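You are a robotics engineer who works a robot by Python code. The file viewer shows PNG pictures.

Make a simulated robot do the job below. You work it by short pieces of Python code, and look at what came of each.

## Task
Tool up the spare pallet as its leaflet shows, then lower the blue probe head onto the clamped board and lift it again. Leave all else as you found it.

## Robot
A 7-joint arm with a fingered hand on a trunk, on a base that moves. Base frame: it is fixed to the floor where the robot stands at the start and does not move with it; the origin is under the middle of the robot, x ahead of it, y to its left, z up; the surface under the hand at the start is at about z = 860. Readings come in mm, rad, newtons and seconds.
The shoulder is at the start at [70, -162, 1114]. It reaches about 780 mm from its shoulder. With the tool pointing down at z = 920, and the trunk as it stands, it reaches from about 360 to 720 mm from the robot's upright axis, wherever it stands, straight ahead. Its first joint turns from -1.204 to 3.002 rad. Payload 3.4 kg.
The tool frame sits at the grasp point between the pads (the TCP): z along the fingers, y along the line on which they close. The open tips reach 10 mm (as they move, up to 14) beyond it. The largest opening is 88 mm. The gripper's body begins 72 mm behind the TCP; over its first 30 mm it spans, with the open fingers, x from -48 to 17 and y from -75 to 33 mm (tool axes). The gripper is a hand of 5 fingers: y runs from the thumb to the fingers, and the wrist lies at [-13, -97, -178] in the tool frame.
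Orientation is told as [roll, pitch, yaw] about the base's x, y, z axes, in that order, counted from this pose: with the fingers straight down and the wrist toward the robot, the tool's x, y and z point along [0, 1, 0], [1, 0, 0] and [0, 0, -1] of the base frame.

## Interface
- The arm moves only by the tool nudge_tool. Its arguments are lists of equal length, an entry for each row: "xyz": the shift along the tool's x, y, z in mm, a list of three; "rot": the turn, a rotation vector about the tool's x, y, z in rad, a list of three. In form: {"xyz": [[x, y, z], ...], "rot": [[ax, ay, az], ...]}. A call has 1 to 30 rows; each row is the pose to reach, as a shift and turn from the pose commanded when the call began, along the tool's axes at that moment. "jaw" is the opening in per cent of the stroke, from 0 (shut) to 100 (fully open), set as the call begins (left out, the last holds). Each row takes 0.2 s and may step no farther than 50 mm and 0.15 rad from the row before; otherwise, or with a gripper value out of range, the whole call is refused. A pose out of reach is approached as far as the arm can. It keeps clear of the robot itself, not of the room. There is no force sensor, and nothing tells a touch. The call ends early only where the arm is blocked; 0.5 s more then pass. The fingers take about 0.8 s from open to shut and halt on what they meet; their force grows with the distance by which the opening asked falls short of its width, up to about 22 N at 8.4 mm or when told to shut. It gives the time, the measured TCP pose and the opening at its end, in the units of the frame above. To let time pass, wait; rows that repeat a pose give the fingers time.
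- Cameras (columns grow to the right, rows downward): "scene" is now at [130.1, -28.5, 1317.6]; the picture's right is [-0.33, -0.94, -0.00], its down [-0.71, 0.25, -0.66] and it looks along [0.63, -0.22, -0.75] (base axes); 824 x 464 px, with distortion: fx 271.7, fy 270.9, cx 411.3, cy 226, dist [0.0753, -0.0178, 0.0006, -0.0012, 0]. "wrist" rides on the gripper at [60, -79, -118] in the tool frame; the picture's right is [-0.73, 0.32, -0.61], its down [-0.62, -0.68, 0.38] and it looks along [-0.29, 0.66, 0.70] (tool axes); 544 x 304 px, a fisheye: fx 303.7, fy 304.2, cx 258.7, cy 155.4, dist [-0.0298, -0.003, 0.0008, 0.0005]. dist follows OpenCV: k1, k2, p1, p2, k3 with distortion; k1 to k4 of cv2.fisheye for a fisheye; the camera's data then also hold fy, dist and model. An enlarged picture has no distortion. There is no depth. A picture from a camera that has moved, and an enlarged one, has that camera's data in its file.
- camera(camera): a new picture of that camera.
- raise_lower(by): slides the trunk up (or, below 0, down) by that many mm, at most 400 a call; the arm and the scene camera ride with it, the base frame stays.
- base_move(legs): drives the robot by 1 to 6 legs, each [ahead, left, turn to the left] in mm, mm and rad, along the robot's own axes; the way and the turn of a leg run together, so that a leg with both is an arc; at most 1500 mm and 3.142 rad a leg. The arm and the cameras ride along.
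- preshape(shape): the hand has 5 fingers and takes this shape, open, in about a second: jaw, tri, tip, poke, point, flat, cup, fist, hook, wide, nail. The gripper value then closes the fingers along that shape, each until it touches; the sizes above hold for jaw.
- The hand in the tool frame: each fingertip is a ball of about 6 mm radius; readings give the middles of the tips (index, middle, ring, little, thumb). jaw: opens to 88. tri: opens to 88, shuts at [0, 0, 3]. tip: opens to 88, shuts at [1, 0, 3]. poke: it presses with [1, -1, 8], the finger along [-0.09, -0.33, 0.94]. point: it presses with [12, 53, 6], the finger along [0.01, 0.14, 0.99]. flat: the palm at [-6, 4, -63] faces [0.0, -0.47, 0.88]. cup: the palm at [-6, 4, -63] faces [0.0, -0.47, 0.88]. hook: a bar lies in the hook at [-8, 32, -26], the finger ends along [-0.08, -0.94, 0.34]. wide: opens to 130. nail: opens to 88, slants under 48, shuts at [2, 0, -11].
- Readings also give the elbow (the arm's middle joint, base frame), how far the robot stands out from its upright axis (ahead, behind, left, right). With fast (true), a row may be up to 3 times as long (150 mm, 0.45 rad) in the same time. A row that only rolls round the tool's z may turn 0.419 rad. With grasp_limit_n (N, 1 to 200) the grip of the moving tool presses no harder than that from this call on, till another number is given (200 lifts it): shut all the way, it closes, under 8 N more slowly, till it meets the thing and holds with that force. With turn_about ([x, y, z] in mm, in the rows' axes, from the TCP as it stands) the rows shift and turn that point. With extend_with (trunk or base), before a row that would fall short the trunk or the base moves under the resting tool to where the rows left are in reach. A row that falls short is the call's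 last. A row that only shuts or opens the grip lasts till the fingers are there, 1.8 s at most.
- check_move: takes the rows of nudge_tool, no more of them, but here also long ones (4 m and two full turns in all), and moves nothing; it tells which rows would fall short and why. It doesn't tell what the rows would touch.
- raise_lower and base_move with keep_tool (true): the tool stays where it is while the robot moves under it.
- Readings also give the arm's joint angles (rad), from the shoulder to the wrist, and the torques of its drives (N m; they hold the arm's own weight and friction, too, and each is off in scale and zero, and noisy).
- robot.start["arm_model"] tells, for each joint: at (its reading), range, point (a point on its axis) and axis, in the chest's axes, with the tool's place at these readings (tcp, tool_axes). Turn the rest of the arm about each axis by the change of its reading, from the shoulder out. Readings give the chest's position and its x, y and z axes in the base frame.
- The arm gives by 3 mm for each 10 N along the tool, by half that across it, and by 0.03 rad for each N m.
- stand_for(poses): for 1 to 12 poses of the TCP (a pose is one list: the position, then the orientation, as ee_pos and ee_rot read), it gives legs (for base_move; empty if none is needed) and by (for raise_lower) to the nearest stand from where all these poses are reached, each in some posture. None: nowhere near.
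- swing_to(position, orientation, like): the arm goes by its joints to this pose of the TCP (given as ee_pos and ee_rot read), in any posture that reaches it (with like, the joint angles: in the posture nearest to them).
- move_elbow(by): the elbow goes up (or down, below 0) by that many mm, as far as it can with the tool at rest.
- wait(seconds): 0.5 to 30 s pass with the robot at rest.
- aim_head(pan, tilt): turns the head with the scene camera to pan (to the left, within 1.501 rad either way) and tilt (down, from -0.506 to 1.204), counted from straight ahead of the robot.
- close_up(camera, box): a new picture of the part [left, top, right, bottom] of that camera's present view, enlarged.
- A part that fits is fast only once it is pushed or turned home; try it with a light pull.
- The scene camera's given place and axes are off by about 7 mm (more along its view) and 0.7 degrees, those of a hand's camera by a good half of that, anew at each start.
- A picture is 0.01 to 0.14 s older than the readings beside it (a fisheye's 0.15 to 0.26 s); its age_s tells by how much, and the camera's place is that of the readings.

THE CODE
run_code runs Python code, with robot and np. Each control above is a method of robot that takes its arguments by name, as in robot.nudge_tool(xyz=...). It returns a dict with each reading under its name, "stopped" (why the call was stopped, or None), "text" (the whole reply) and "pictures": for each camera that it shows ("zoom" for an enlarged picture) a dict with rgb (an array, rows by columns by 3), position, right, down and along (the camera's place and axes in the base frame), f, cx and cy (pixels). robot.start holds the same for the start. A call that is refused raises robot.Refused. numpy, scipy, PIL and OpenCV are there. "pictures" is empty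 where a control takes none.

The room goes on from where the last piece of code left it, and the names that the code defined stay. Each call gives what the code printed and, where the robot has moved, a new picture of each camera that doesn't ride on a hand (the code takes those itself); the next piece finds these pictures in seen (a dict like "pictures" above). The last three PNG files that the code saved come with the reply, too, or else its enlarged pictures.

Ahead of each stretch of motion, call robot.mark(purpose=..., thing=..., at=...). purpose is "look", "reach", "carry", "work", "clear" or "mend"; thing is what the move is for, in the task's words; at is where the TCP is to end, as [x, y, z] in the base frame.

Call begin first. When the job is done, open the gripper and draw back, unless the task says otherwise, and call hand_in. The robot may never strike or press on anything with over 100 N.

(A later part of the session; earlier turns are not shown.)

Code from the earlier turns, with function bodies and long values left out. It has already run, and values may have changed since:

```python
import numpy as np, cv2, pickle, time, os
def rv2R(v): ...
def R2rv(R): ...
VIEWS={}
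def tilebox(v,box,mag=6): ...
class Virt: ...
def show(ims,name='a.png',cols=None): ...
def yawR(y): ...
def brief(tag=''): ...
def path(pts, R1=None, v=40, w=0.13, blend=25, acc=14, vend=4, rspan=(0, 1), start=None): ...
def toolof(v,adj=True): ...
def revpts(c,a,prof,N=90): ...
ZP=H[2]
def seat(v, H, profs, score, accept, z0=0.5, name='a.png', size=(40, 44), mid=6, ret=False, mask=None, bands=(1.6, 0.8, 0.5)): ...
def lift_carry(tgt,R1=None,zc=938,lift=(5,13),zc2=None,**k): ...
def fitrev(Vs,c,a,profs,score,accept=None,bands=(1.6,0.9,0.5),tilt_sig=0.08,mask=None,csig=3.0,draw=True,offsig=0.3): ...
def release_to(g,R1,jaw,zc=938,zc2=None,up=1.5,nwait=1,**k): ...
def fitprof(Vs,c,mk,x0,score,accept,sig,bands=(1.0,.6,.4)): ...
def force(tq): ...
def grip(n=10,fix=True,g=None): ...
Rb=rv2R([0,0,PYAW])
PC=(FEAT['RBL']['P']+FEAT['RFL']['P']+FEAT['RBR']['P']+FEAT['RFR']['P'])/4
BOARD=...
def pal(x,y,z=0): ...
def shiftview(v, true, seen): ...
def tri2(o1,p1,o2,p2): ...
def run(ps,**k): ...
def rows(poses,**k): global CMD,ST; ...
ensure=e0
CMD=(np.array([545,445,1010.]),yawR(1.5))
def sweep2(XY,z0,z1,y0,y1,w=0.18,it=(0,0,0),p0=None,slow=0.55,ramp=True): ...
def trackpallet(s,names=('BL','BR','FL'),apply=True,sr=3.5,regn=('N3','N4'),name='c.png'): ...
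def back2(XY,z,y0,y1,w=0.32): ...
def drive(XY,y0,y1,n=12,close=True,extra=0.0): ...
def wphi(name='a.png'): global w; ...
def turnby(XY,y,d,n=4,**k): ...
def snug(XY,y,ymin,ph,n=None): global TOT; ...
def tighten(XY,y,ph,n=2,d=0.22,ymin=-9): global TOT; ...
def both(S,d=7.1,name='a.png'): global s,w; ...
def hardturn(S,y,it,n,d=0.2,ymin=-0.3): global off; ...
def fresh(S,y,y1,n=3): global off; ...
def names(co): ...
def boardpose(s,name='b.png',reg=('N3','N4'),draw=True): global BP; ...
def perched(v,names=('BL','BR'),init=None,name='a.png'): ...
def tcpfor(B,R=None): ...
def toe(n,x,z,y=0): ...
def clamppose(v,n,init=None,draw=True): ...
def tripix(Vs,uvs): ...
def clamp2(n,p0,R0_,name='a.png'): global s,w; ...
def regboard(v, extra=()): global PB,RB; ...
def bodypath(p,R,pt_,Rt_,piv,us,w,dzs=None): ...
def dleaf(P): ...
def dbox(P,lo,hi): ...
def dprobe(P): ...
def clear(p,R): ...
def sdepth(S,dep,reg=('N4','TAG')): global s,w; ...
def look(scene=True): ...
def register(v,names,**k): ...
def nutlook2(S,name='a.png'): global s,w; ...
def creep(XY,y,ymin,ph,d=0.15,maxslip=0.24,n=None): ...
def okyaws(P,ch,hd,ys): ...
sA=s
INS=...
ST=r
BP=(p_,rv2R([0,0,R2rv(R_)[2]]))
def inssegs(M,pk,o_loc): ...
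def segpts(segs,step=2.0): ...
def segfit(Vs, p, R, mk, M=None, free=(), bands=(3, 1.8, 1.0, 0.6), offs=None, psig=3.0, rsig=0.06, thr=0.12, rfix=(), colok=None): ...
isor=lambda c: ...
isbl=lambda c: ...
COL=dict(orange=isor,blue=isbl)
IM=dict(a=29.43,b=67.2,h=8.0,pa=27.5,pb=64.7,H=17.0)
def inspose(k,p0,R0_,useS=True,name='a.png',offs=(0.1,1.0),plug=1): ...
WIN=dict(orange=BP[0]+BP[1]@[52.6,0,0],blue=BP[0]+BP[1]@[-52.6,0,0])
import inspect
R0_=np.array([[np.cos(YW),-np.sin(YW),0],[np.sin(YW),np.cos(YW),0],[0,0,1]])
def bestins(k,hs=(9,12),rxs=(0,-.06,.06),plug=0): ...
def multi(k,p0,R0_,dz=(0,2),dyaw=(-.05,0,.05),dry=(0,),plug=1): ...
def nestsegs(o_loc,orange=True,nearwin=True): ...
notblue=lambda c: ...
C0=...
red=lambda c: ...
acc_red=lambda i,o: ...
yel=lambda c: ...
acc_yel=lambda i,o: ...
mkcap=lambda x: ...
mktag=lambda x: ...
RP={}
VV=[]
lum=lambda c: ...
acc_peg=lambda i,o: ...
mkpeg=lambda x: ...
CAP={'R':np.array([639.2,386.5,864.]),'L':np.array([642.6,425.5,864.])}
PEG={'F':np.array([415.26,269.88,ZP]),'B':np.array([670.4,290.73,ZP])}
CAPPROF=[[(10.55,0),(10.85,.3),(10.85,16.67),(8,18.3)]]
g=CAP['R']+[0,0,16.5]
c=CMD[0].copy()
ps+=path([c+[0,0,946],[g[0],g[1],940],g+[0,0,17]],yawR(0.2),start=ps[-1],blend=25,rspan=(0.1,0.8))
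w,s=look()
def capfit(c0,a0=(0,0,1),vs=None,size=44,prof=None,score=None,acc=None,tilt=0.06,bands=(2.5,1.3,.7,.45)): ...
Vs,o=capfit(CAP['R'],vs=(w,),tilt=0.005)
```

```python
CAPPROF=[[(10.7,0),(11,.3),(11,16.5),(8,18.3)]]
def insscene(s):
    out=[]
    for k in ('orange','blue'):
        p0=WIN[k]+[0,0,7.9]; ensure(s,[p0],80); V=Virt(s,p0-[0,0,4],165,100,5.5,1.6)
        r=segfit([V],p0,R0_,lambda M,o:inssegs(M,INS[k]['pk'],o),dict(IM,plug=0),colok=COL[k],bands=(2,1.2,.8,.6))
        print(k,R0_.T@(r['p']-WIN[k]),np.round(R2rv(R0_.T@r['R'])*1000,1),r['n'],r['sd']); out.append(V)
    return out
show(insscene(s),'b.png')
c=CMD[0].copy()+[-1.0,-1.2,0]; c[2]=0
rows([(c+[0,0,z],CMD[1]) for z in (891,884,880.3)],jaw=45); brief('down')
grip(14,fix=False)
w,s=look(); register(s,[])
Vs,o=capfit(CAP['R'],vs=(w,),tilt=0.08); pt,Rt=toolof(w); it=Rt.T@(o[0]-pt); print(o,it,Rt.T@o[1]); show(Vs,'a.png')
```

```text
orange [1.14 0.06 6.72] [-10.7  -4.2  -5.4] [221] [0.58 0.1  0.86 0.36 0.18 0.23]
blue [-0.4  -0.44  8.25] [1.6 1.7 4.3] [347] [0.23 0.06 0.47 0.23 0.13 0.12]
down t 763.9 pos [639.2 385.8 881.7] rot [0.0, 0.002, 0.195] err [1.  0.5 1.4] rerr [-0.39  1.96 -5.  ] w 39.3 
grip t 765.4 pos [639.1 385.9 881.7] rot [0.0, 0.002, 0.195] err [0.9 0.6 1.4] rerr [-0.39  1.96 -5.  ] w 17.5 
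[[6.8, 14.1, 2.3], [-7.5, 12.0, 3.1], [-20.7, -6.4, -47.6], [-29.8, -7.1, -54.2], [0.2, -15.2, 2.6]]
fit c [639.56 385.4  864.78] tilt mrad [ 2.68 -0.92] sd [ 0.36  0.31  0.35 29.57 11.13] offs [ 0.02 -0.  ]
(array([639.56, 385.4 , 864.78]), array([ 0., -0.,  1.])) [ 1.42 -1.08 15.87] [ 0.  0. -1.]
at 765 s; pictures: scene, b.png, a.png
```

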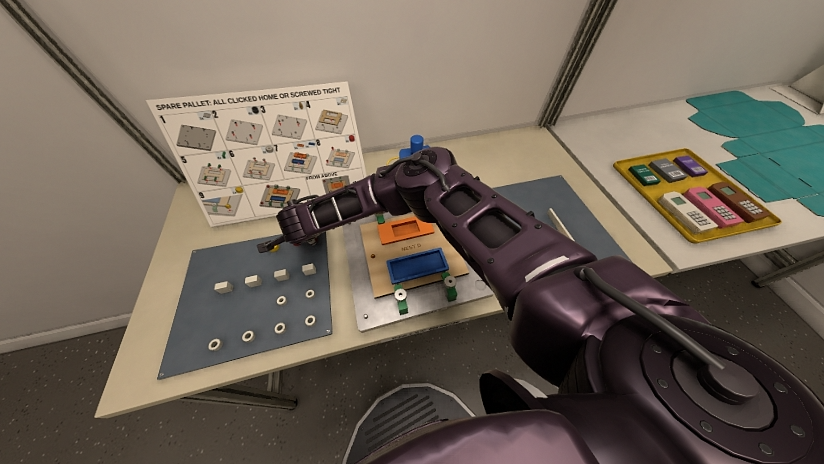

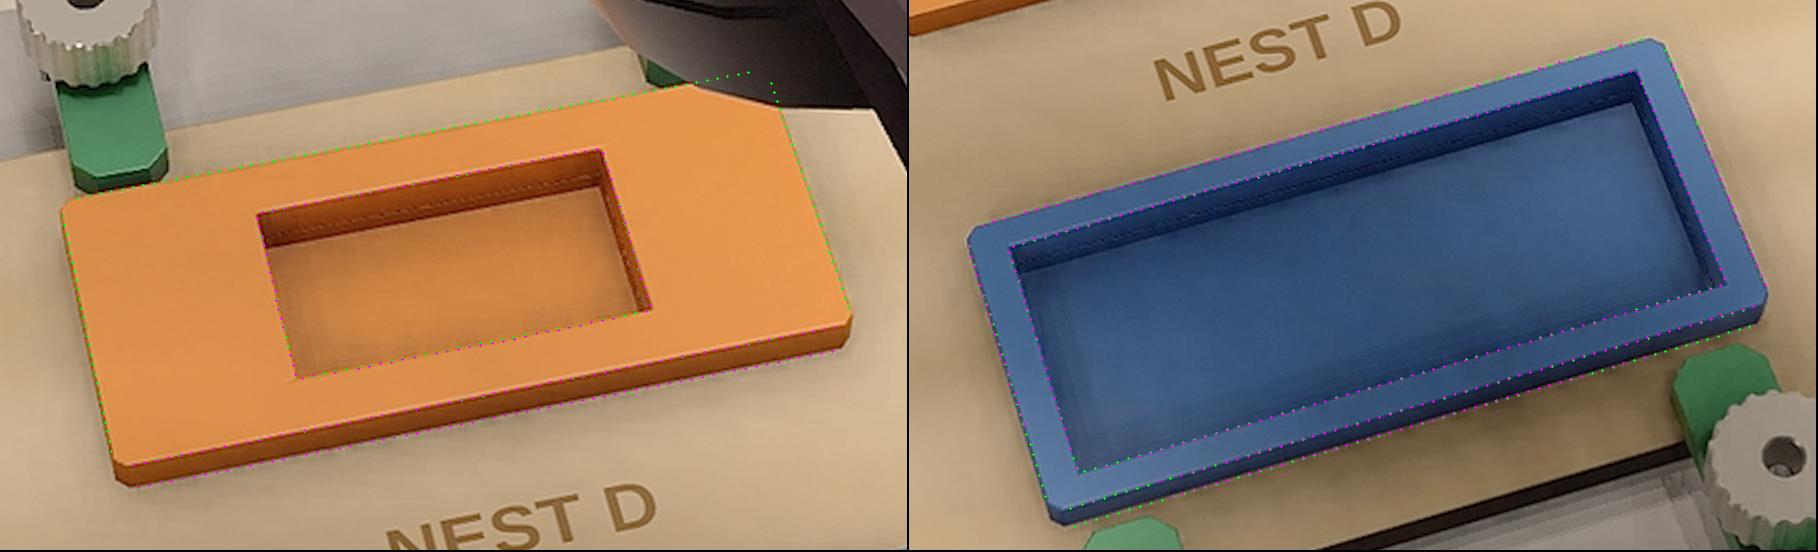

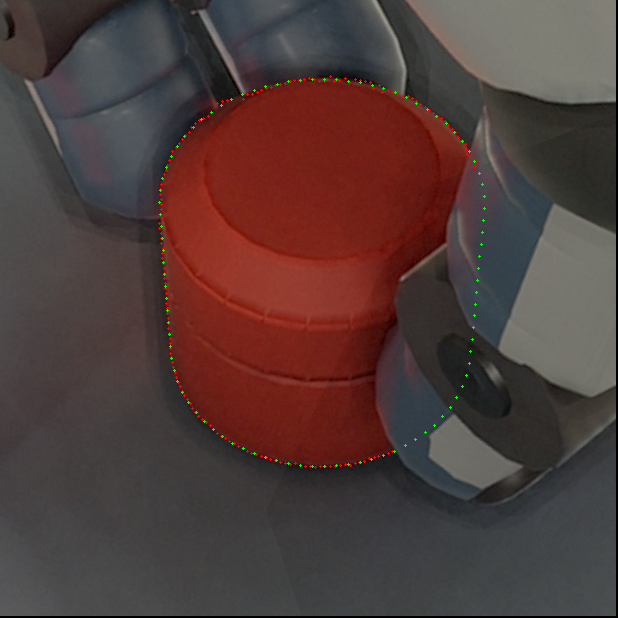

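```python
R1=yawR(0.15); tgt=PEG['B']+[0,0,14]-R1@it
robot.mark(purpose='carry',thing='first red cap onto the back peg',at=[float(x) for x in PEG['B']-R1@it])
ps=lift_carry(tgt,R1,zc=924,zc2=922); print(len(ps),min(clear(*q) for q in ps))
run(ps); brief('hover')
w,s=look(); register(s,[]); tilebox(w,[100,0,544,304],mag=2.5)
H=PEG['B']; ensure(w,[H+[0,0,12]],24,4); ensure(s,[H+[0,0,12]],24,6)
show([Virt(w,H+[0,0,10],300,220,3.2,1.6),Virt(w,H+[0,0,12],50,50,14,1.6)],'a.png'); show([Virt(s,H+[0,0,12],70,70,10,1.6)],'b.png')
```

```text
9 (np.float64(93.73569416187001), 3)
hover t 767.6 pos [671.8 289.  904.8] rot [-0.003, 0.001, 0.153] err [ 0.12 -0.49  0.49] rerr [-3.12  0.54  3.  ] w 15.4
at 768 s; pictures: scene, a.png, b.png
```

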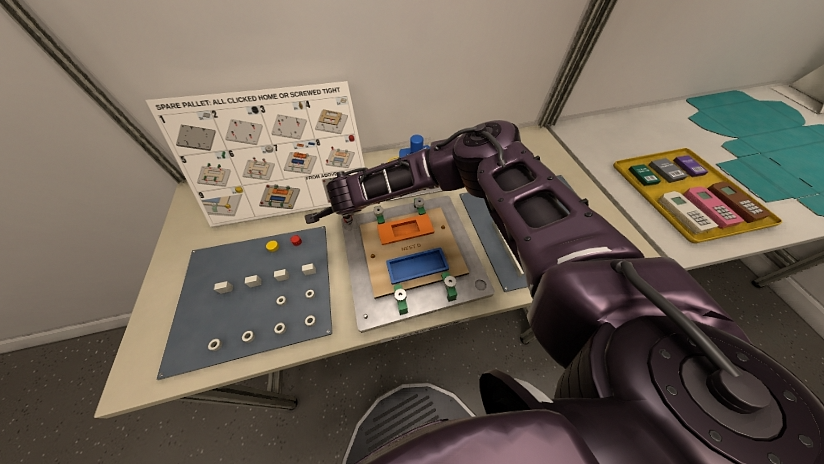

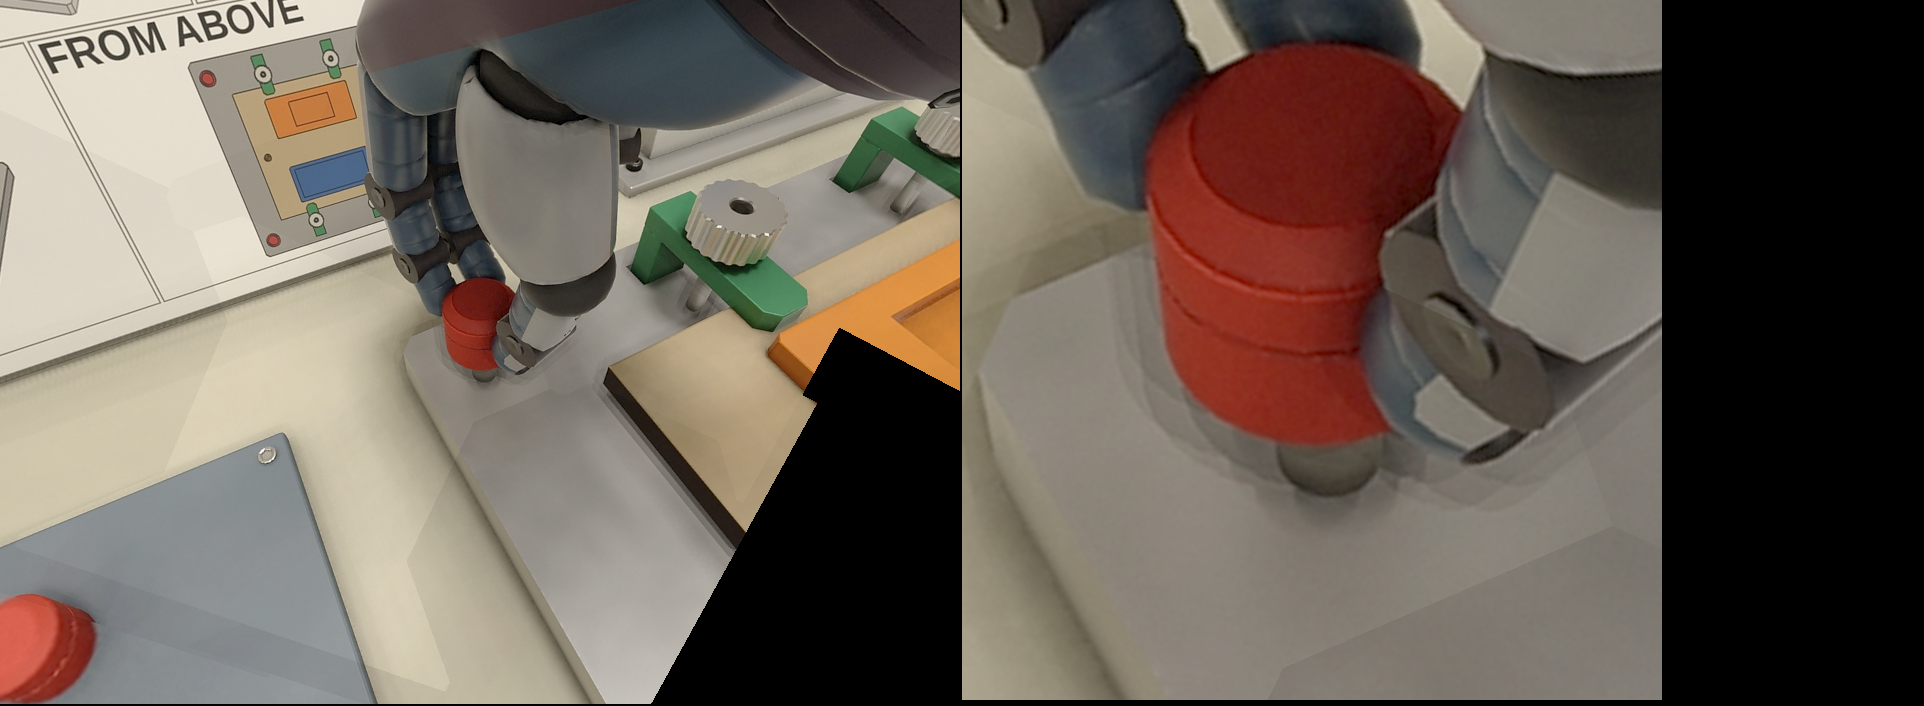

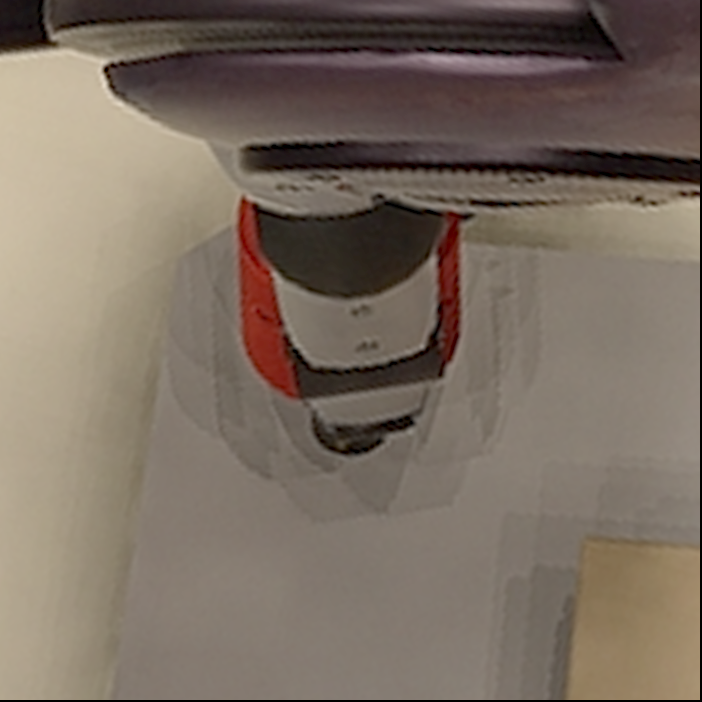

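```python
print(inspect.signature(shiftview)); 
def pegin(v,H,top=3.0):
    V=Virt(v,H+[0,0,3],22,22,26,1.8)
    acc=lambda i,o:(np.asarray(o,float).mean(-1)>np.asarray(i,float).mean(-1)+6)&(red(i)<22)&(red(o)<22)&(np.asarray(i,float)[...,2]<np.asarray(i,float)[...,0]+2)
    c,p=fitprof([V],H,lambda x:[[(x[0],0),(x[0],12)]],[4.0],lum,acc,np.array([.03]),bands=(2,1,.5,.4)); return c,V
def capover(H,c0,useS=True):
    pw,Vp=pegin(w,H); d=pw-H
    Vw,ow=capfit(c0+d,vs=(w,),tilt=0.06); cw=ow[0]-d; ow_=Vw[0].o-d
    out=[Vp]+Vw; print('wrist only',cw-H,ow[1])
    if useS:
        Vs,os_=capfit(cw,ow[1],vs=(s,),tilt=0.02,bands=(1.6,.9,.5)); out+=Vs; print('scene only',os_[0]-H)
        # horizontal lateral directions
        n=[np.cross(o-H,[0,0,1])[:2] for o in (ow_,Vs[0].o)]; n=[x/np.linalg.norm(x) for x in n]
        xy=np.linalg.solve(np.array(n),[n[0]@cw[:2],n[1]@os_[0][:2]]); dw=(cw-ow_); t=((xy-cw[:2])@dw[:2])/(dw[:2]@dw[:2]); cl=cw+dw*t
        print('by the two side views',cl-H,'tri',tri2(ow_,cw,Vs[0].o,os_[0])[0]-H)
    else: cl=cw
    show(out,'a.png'); return cw,cl,ow[1]
cw,cl,ax=capover(H,H+[0,0,14])
```

```text
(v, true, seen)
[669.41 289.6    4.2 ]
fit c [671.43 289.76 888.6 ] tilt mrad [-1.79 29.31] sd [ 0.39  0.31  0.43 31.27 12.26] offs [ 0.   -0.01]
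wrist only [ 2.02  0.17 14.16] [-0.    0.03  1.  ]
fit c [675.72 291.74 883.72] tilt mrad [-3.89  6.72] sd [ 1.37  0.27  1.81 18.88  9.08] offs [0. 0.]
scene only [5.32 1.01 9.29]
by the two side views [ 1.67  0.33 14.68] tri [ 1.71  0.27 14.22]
at 768 s; pictures: a.png
```

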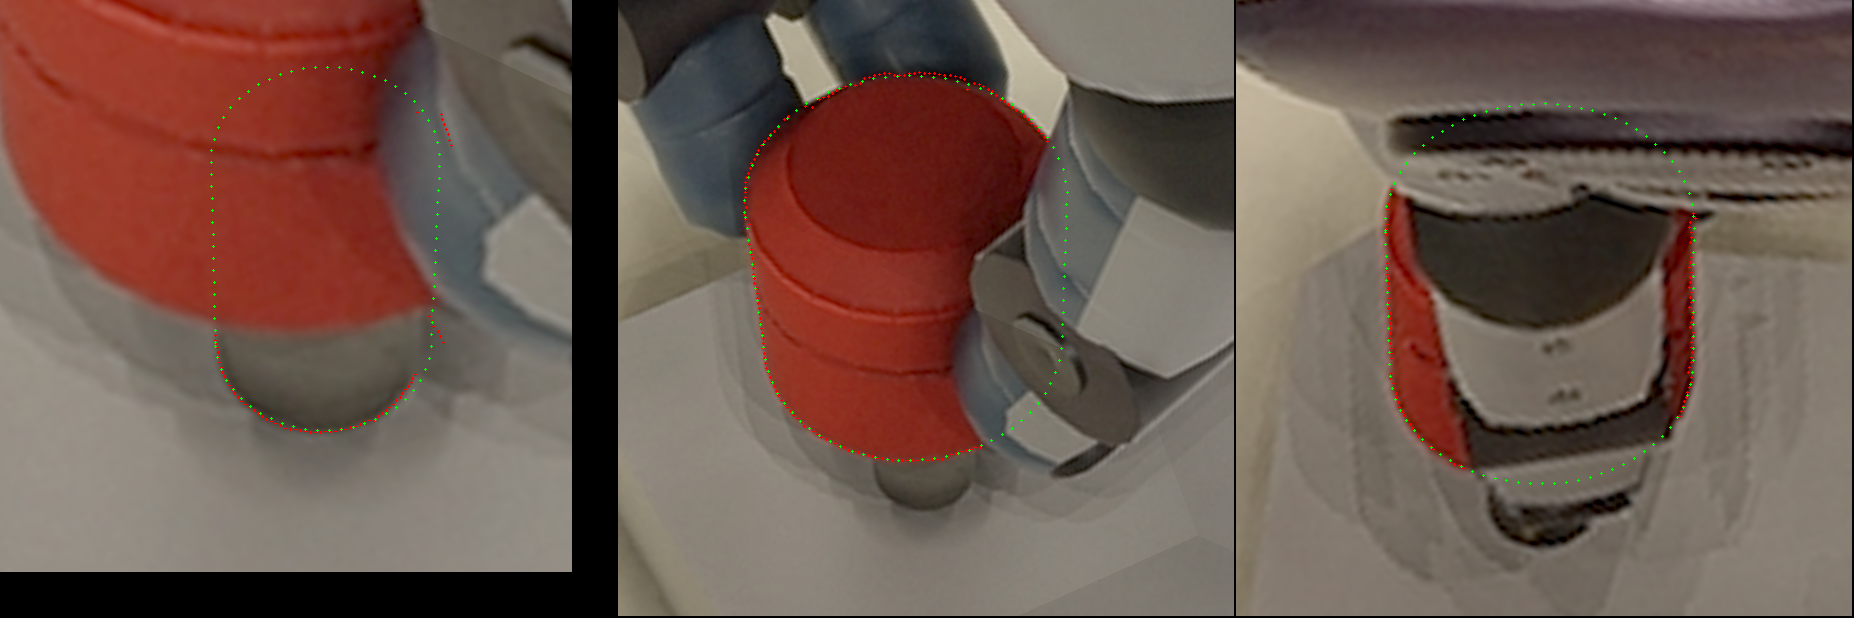

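```python
tq=np.array(ST['joint torques'])
c=CMD[0].copy(); R1=rv2R([0.005,-0.015,0])@CMD[1]; base=CMD[0]+CMD[1]@it
def capcmd(dxy,dz): return (base+[dxy[0],dxy[1],dz]-R1@it,R1)
dd=[-1.55,-0.3]
rows([capcmd(dd,z) for z in (-1.5,-3,-4.5,-6.5,-8.5,-10.5)]); brief('on'); print(force(tq))
w,s=look(); register(s,[])
Vs,o=capfit(H+[0,0,4],tilt=0.06); print(o[0]-H,o[1]); pt,Rt=toolof(w); print(Rt.T@(o[0]-pt)); show(Vs,'a.png')
```

```text
on t 769.2 pos [668.9 289.4 894.7] rot [0.008, -0.012, 0.153] err [-0.99  0.29  0.88] rerr [4.7  4.34 3.09] w 15.5 
[ 0.75 -0.01 -0.57]
fit c [670.38 290.41 877.83] tilt mrad [-0.17 22.15] sd [ 0.27  0.12  0.31 19.51  6.97] offs [-0.03  0.02  0.23 -0.41]
[-0.02 -0.32  3.4 ] [-0.    0.02  1.  ]
[ 1.58  0.16 15.9 ]
at 769 s; pictures: scene, a.png
```

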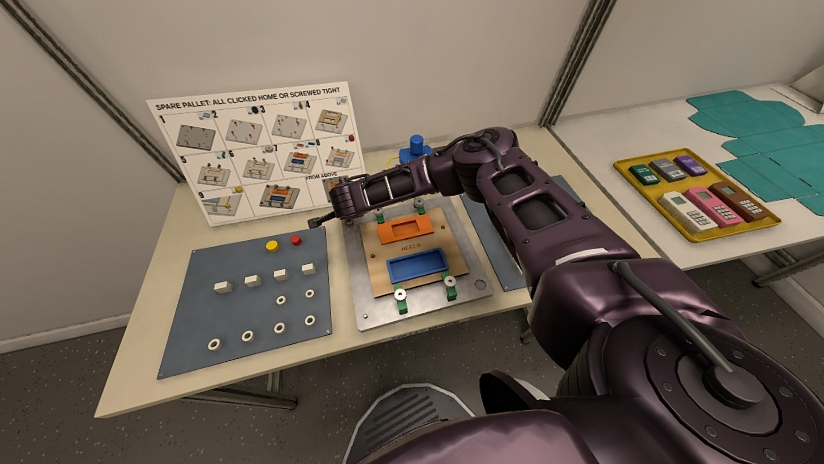

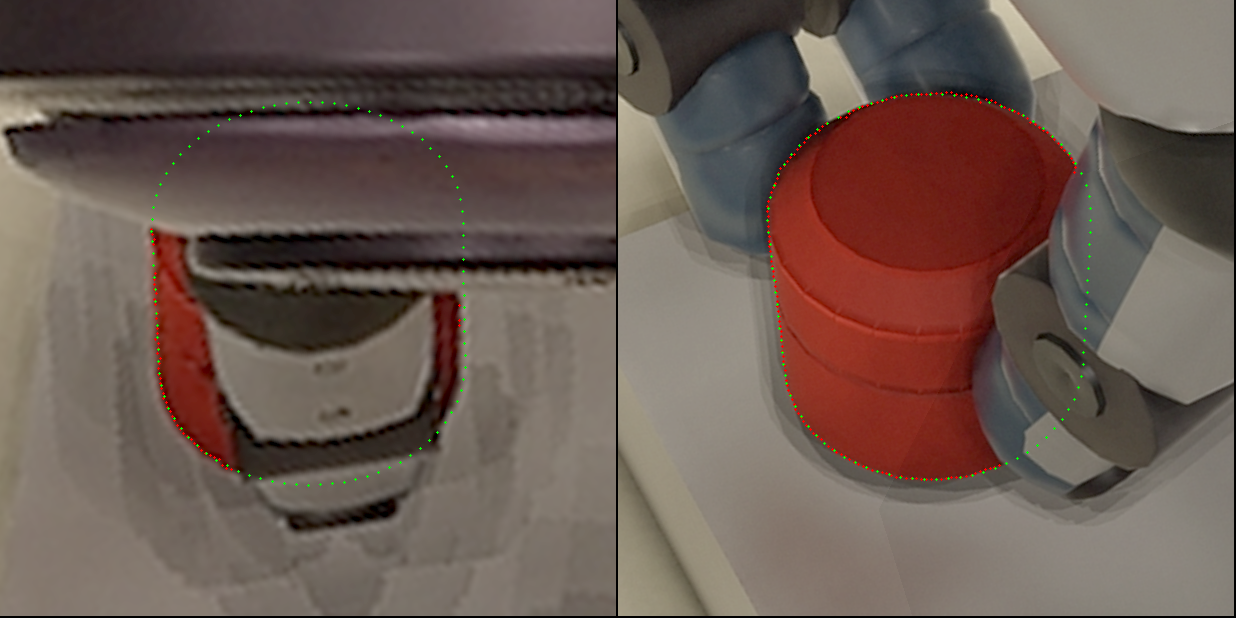

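```python
robot.mark(purpose='work',thing='press the first red cap home',at=[670,289.3,890])
c=CMD[0].copy()
rows([(c+[0,0,-z],CMD[1]) for z in (2,4,6,8)]); brief('on'); print(force(tq),ST['fingertips'])
w,s=look(); register(s,[])
Vs,o=capfit(H+[0,0,1],tilt=0.06); print(o[0]-H,o[1]); pt,Rt=toolof(w); print(Rt.T@(o[0]-pt)); show(Vs,'a.png')
V=seat(s,H,CAPPROF,red,acc_red,z0=1,name=None,mid=8)
```

```text
on t 770.2 pos [669.3 288.2 890.3] rot [0.007, -0.016, 0.155] err [-0.59 -0.91  4.48] rerr [4.31 0.24 5.09] w 16.3 
[-1.57 -1.47 -4.49] [[7.6, 14.0, 3.0], [-7.4, 10.6, 1.6], [-20.9, -3.0, -55.1], [-29.8, -4.7, -58.9], [0.1, -14.0, 1.5]]
fit c [669.78 290.19 875.45] tilt mrad [-20.68   6.23] sd [ 0.27  0.13  0.31 20.64  8.02] offs [-0.01 -0.05  0.43  0.53]
[-0.62 -0.54  1.02] [-0.02  0.01  1.  ]
[ 1.46  0.65 14.62]
s250 height over H 0.44  sideways 0.27
at 770 s; pictures: scene, a.png
```

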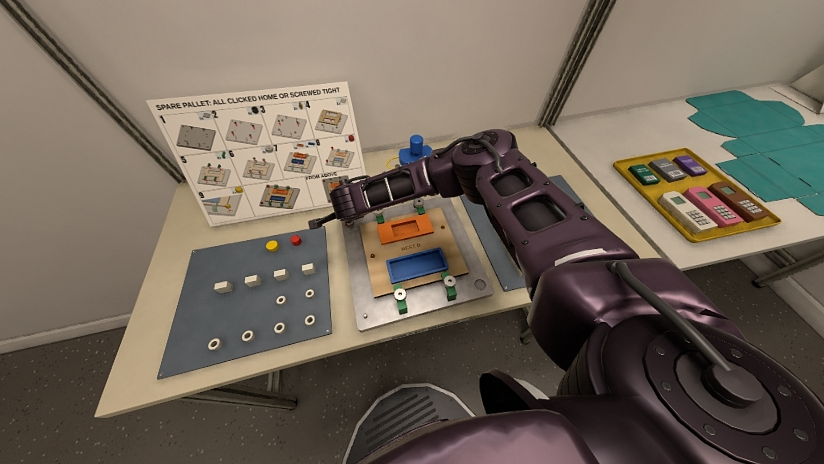

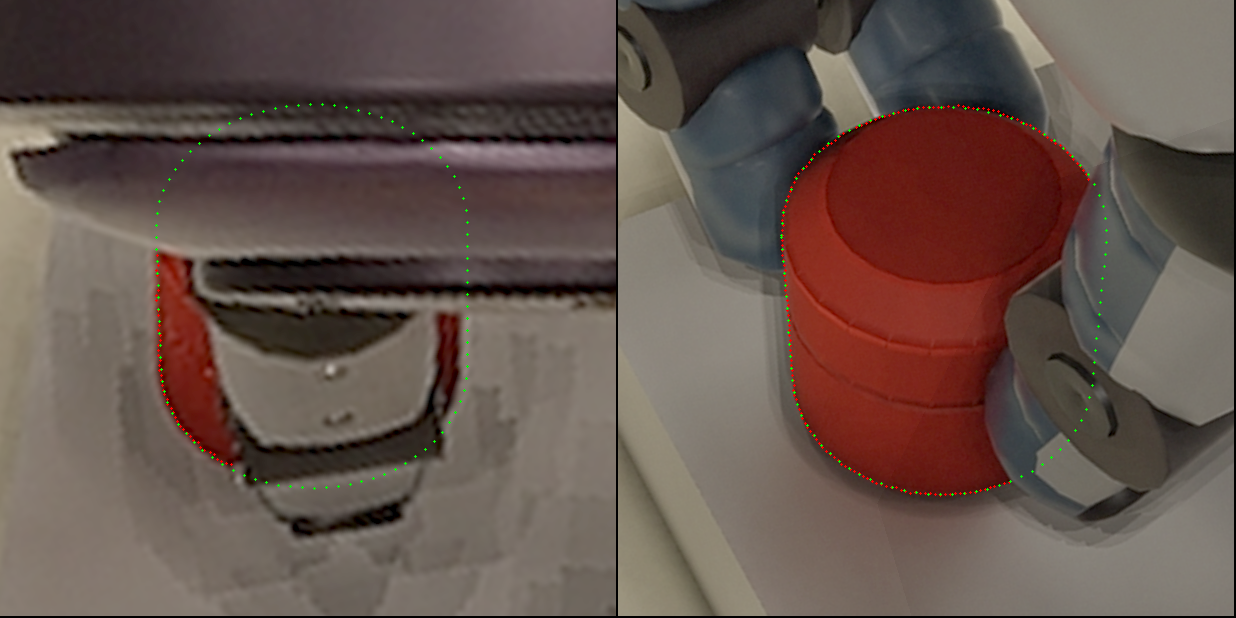

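```python
c=CMD[0].copy()
rows([(c+[0,0,-z],CMD[1]) for z in (1,3,5,7)],grasp_limit_n=22,jaw=0); brief('push'); print(force(tq),ST['fingertips'])
w,s=look(); register(s,[])
Vs,o=capfit(H+[0,0,0.5],tilt=0.06); print(o[0]-H,o[1]); pt,Rt=toolof(w); print(Rt.T@(o[0]-pt))
V=seat(s,H,CAPPROF,red,acc_red,z0=.5,name=None,mid=8); show(Vs+[V],'a.png')
```

```text
push t 771.4 pos [669.9 290.  888.9] rot [0.008, -0.023, 0.153] err [ 0.01  0.89 10.08] rerr [ 6.36 -6.54  3.12] w 15.0 
[  1.7   1.9 -17.7] [[6.9, 13.6, 3.2], [-8.9, 11.1, 2.0], [-20.9, -3.0, -55.1], [-29.8, -4.7, -58.9], [0.1, -14.0, 1.5]]
fit c [670.51 290.53 874.87] tilt mrad [-29.09  14.73] sd [ 0.27  0.13  0.32 24.86  9.97] offs [ 0.03 -0.04 -0.11  0.76]
[ 0.11 -0.2   0.44] [-0.03  0.01  1.  ]
[ 0.85  1.33 13.11]
s251 height over H 0.59  sideways 0.18
at 771 s; pictures: scene, a.png
```

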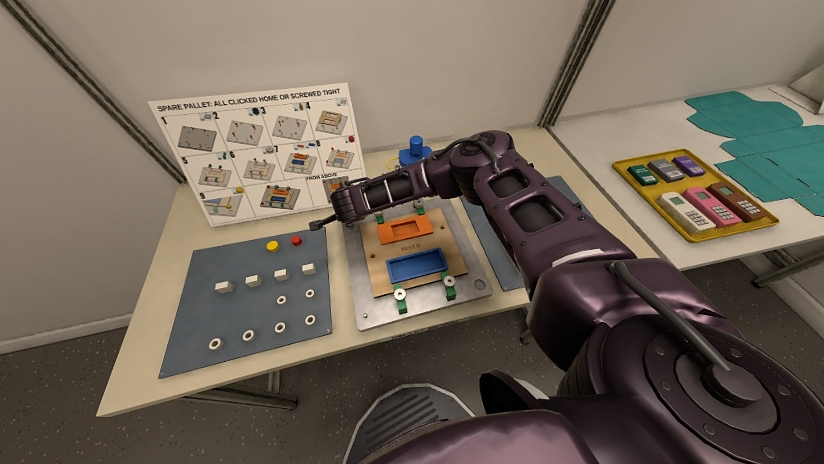

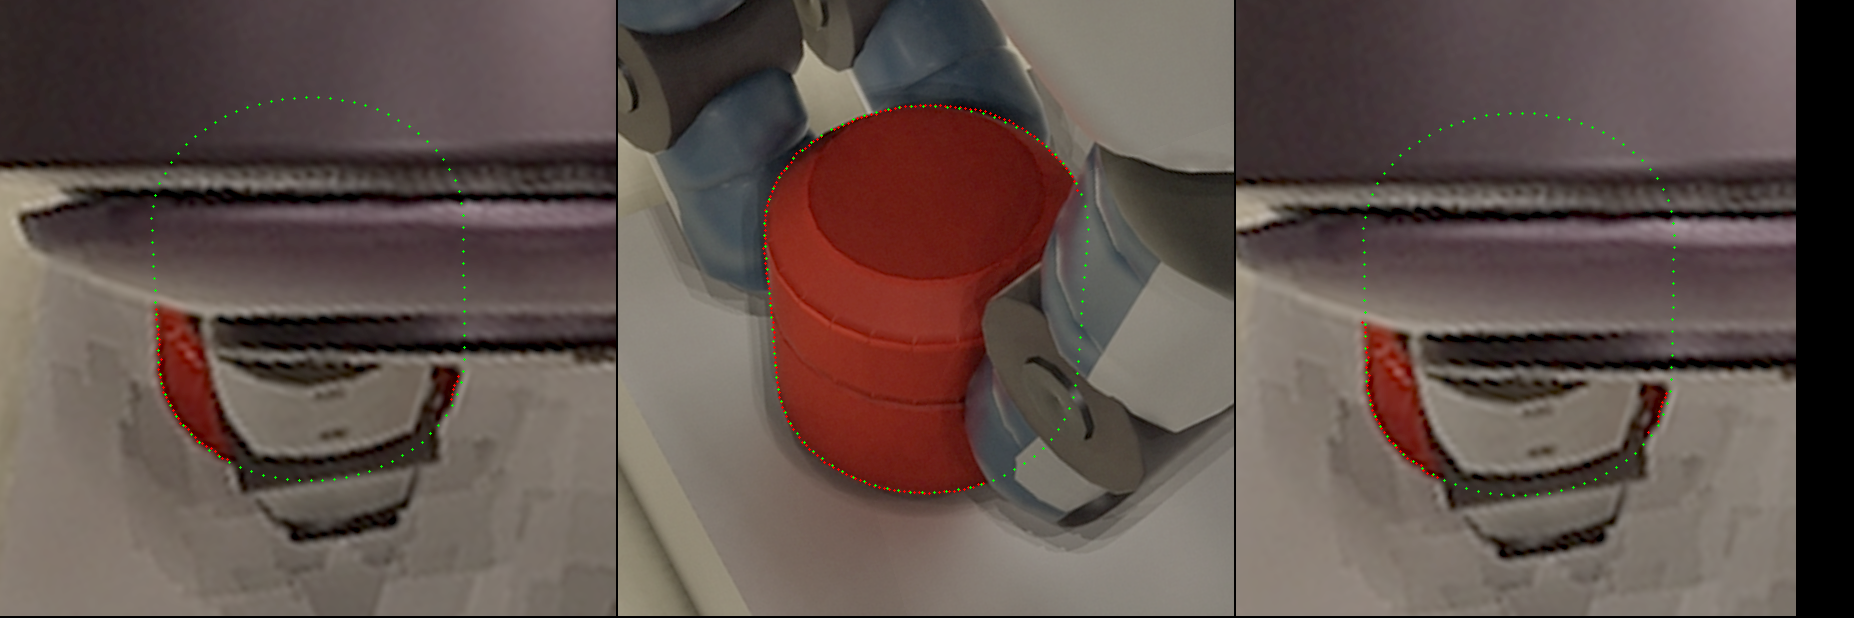

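```python
robot.mark(purpose='work',thing='light pull on the first red cap',at=[670,289.3,891])
c=CMD[0].copy(); c[2]=0
rows([(c+[0,0,z],CMD[1]) for z in (885,890,893.5)]); brief('pull'); print(force(tq),ST['fingertips'])
w,s=look(); register(s,[])
Vs,o=capfit(H+[0,0,2],tilt=0.06); print(o[0]-H,o[1]); pt,Rt=toolof(w); print(Rt.T@(o[0]-pt))
V=seat(s,H,CAPPROF,red,acc_red,z0=float(o[0][2]-ZP),name=None,mid=8); show(Vs+[V],'a.png')
```

```text
pull t 772.2 pos [668.8 289.5 891.5] rot [0.002, -0.014, 0.15] err [-1.09  0.39 -2.  ] rerr [-0.93  1.46  0.01] w 13.3 
[-0.87 -3.74  8.07] [[6.9, 13.6, 3.2], [-8.6, 9.5, 2.9], [-20.9, -3.0, -55.1], [-29.8, -4.7, -58.9], [-1.0, -14.1, 2.1]]
fit c [670.47 290.46 875.26] tilt mrad [-4.38  5.06] sd [ 0.28  0.12  0.31 20.95  8.48] offs [-0.01  0.02 -0.04 -0.29]
[ 0.07 -0.27  0.83] [-0.    0.01  1.  ]
[ 0.64  0.41 15.36]
s252 height over H 0.73  sideways 0.26
at 772 s; pictures: scene, a.png
```

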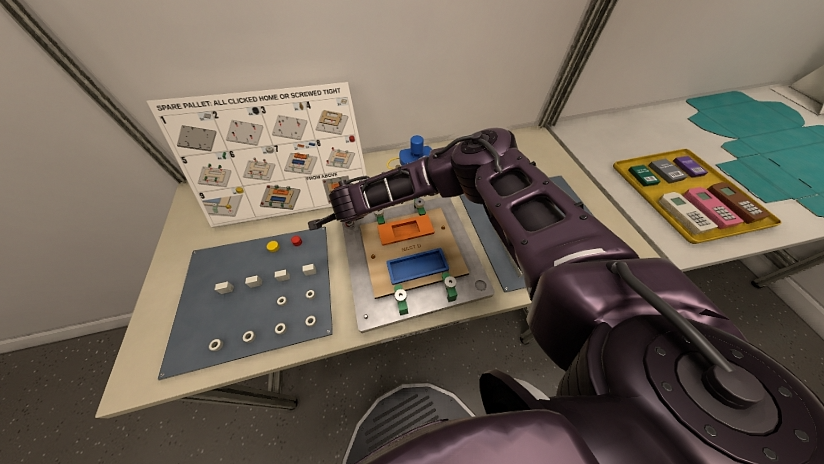

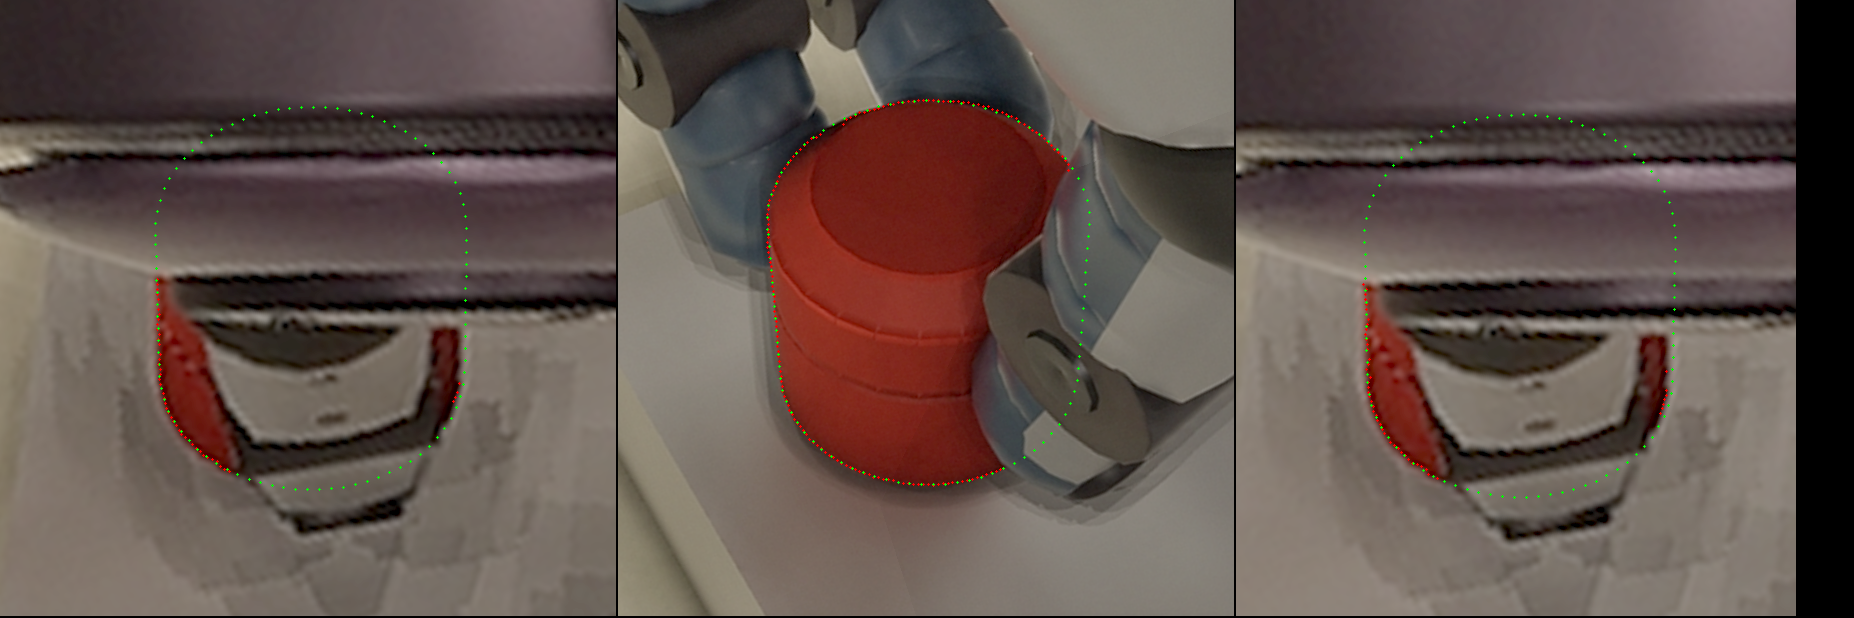

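```python
g=CAP['L']+[-0.6,-0.6,16.3]
robot.mark(purpose='reach',thing='second red cap',at=[float(x) for x in g])
release_to(g,yawR(0.45),45,zc=922,zc2=912,up=-0.8,nwait=1,grasp_limit_n=14)
grip(14,fix=False)
w,s=look(); register(s,[])
Vs,o=capfit(CAP['L'],vs=(w,),tilt=0.08); pt,Rt=toolof(w); it=Rt.T@(o[0]-pt); print(o,it,Rt.T@o[1]); show(Vs,'a.png')
```

```text
at grasp t 775.4 pos [641.8 424.6 878.8] rot [-0.001, 0.003, 0.449] err [-0.2 -0.3 -1.5] rerr [-2.2   2.27 -1.  ] w 39.5 
grip t 777.2 pos [641.8 424.3 878.8] rot [0.0, 0.003, 0.447] err [-0.2 -0.6 -1.5] rerr [-1.3  2.7 -3. ] w 12.2 
[[8.7, 11.2, 3.6], [-7.2, 9.7, 2.9], [-20.3, -5.7, -49.2], [-30.0, -6.0, -54.8], [-0.1, -15.9, 2.0]]
fit c [640.39 425.71 865.45] tilt mrad [-6.33 -0.03] sd [ 0.36  0.31  0.35 30.63  7.65] offs [0.01 0.02]
(array([640.39, 425.71, 865.45]), array([-0.01, -0.  ,  1.  ])) [ 1.7  -1.19 13.88] [ 0.   -0.01 -1.  ]
at 777 s; pictures: scene, a.png
```

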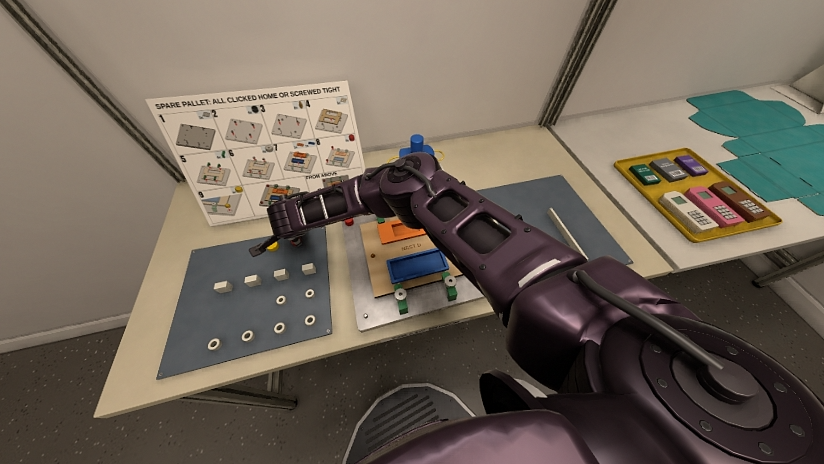

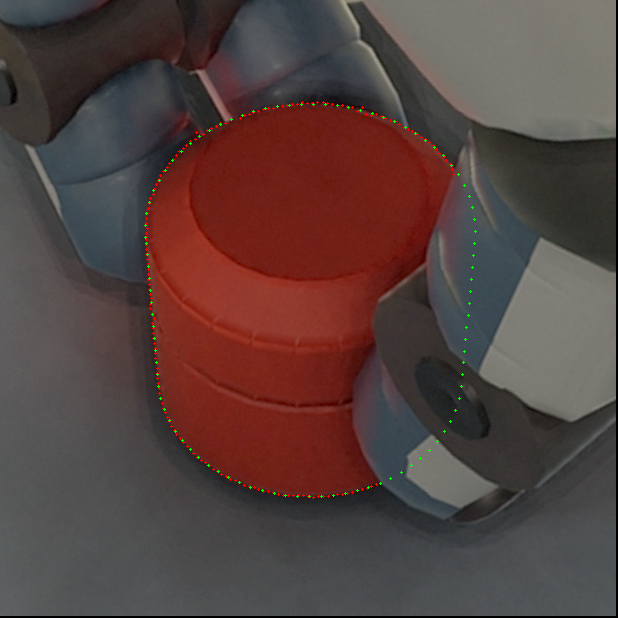

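```python
H=PEG['F']; R1=yawR(0.75); it=it+np.array([0,1.0,0]); tgt=H+[0,0,14.5]-R1@it
robot.mark(purpose='carry',thing='second red cap onto the front peg',at=[float(x) for x in H-R1@it])
ps=lift_carry(tgt,R1,zc=926,zc2=924); print(len(ps),min(clear(*q) for q in ps))
run(ps); brief('hover')
w,s=look(); register(s,[])
ensure(w,[H+[0,0,12]],24,4); ensure(s,[H+[0,0,12]],24,6)
show([Virt(w,H+[0,0,12],50,50,14,1.6),Virt(s,H+[0,0,12],70,70,10,1.6)],'b.png')
```

```text
13 (np.float64(95.88374109898437), 6)
hover t 780.2 pos [417.2 269.3 905.2] rot [0.002, -0.005, 0.748] err [0.65 0.53 2.39] rerr [ 4.87 -2.3  -1.99] w 11.7
at 780 s; pictures: scene, b.png
```

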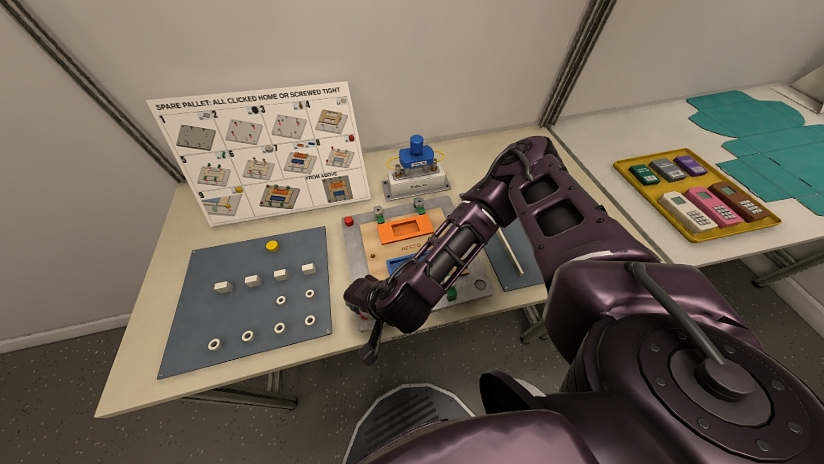

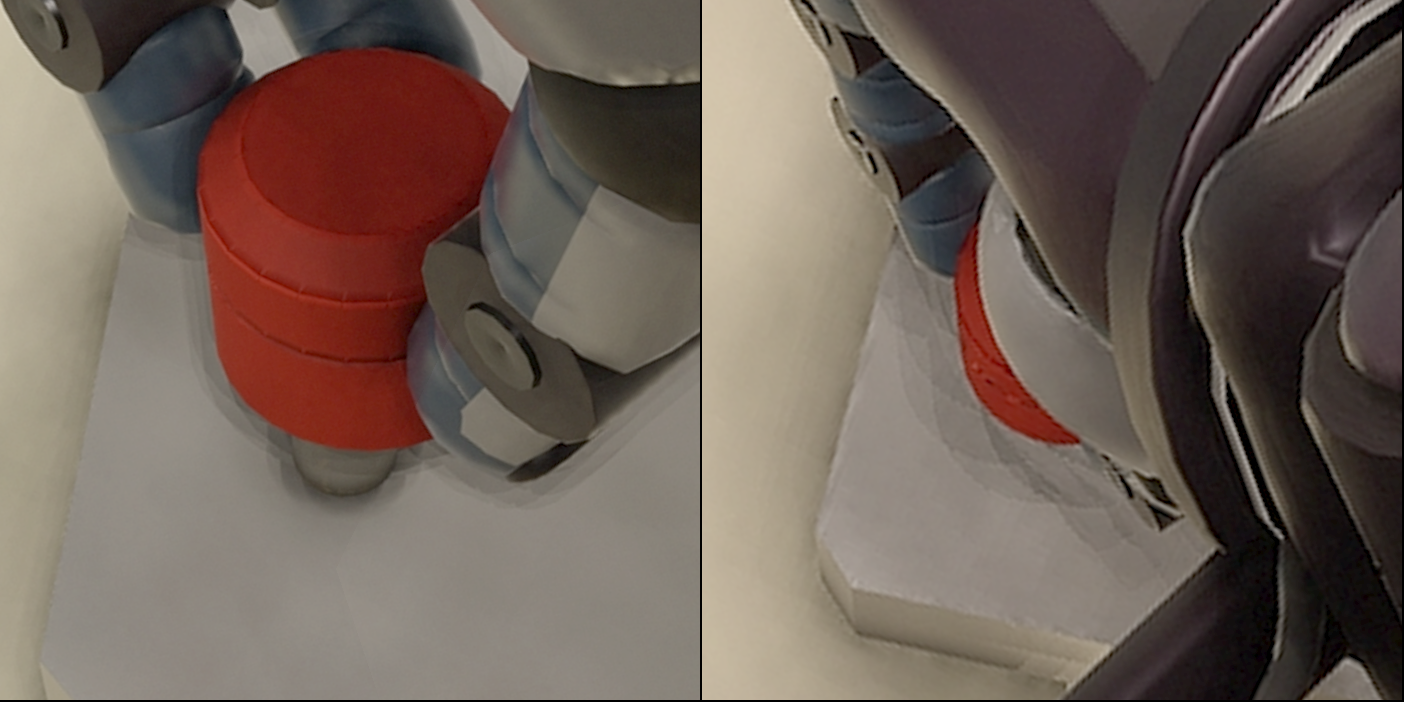

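```python
print(list(VIEWS)[-12:])
def nestsegs(o_loc):
    S_=[(a+(b-a)*0.02,b+(a-b)*0.02) for a,b,n in BOARD[:4]]
    for k,c in (('orange',[53.05,0.25,7.9]),('blue',[-53.0,-0.45,8.1])):
        c=np.array(c); S_+=[(a+c,b+c) for a,b in inssegs(dict(IM,plug=0),INS[k]['pk'],o_loc-c)]
    return S_
def nestfit(v,ctr,size=(300,230),res=4.5):
    Vb=Virt(v,ctr,*size,res,1.6)
    def col(c):
        c=np.asarray(c,float); return ((c[...,0]>c[...,2]*1.3)&(c[...,0]>70))|((c[...,2]>c[...,0]*1.5)&(c[...,2]>70))
    rb=segfit([Vb],BP[0],BP[1],lambda M,o:nestsegs(o),{},colok=col,bands=(3.5,2.2,1.3,.8,.6),psig=4,rsig=0.002)
    print(v['name'],rb['p']-BP[0],np.round(R2rv(rb['R']@BP[1].T)*1000,1),rb['n'],rb['sd'])
    return (lambda P:BP[0]+BP[1]@rb['R'].T@(P-rb['p'])),Vb
tilebox(w,[150,0,544,304],mag=2.5)
fix,Vb=nestfit(w,pal(-70,60,15))
pw,Vp=pegin(w,H); print('peg',fix(pw)-H)
Vw,ow=capfit(H+[0,0,14.5],vs=(w,),tilt=0.06); print('cap',fix(ow[0])-H,ow[1])
Vs,os_=capfit(fix(ow[0]),ow[1],vs=(s,),tilt=0.01,bands=(1.6,.9,.5)); print('scene',os_[0]-H, tri2(fix(Vw[0].o),fix(ow[0]),Vs[0].o,os_[0]))
show([Vb],'b.png'); show([Vp]+Vw+Vs,'a.png')
```

```text
['w249', 's249', 'w250', 's250', 'w251', 's251', 'w252', 's252', 'w253', 's253', 'w254', 's254']
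w254 [ 1.74  0.05 -3.06] [-1.8  0.9 -0.5] [457] [0.15 0.1  0.08 0.03 0.04 0.04]
[414.52 270.22   4.01]
peg [-2.53  0.25  3.16]
fit c [416.2  268.63 888.8 ] tilt mrad [-17.87  27.56] sd [ 0.36  0.32  0.36 27.81 11.53] offs [0.02 0.  ]
cap [-0.87 -1.37 17.52] [-0.02  0.03  1.  ]
fit c [414.86 267.79 892.48] tilt mrad [-2.78 11.12] sd [0.88 0.34 2.68 9.22 6.88] offs [0. 0.]
scene [-0.4  -2.09 18.05] (array([415.59, 268.37, 890.34]), np.float64(0.6904109230052762), array([1.99, 2.31]), np.float64(17.63315633147248))
at 780 s; pictures: b.png, a.png
```

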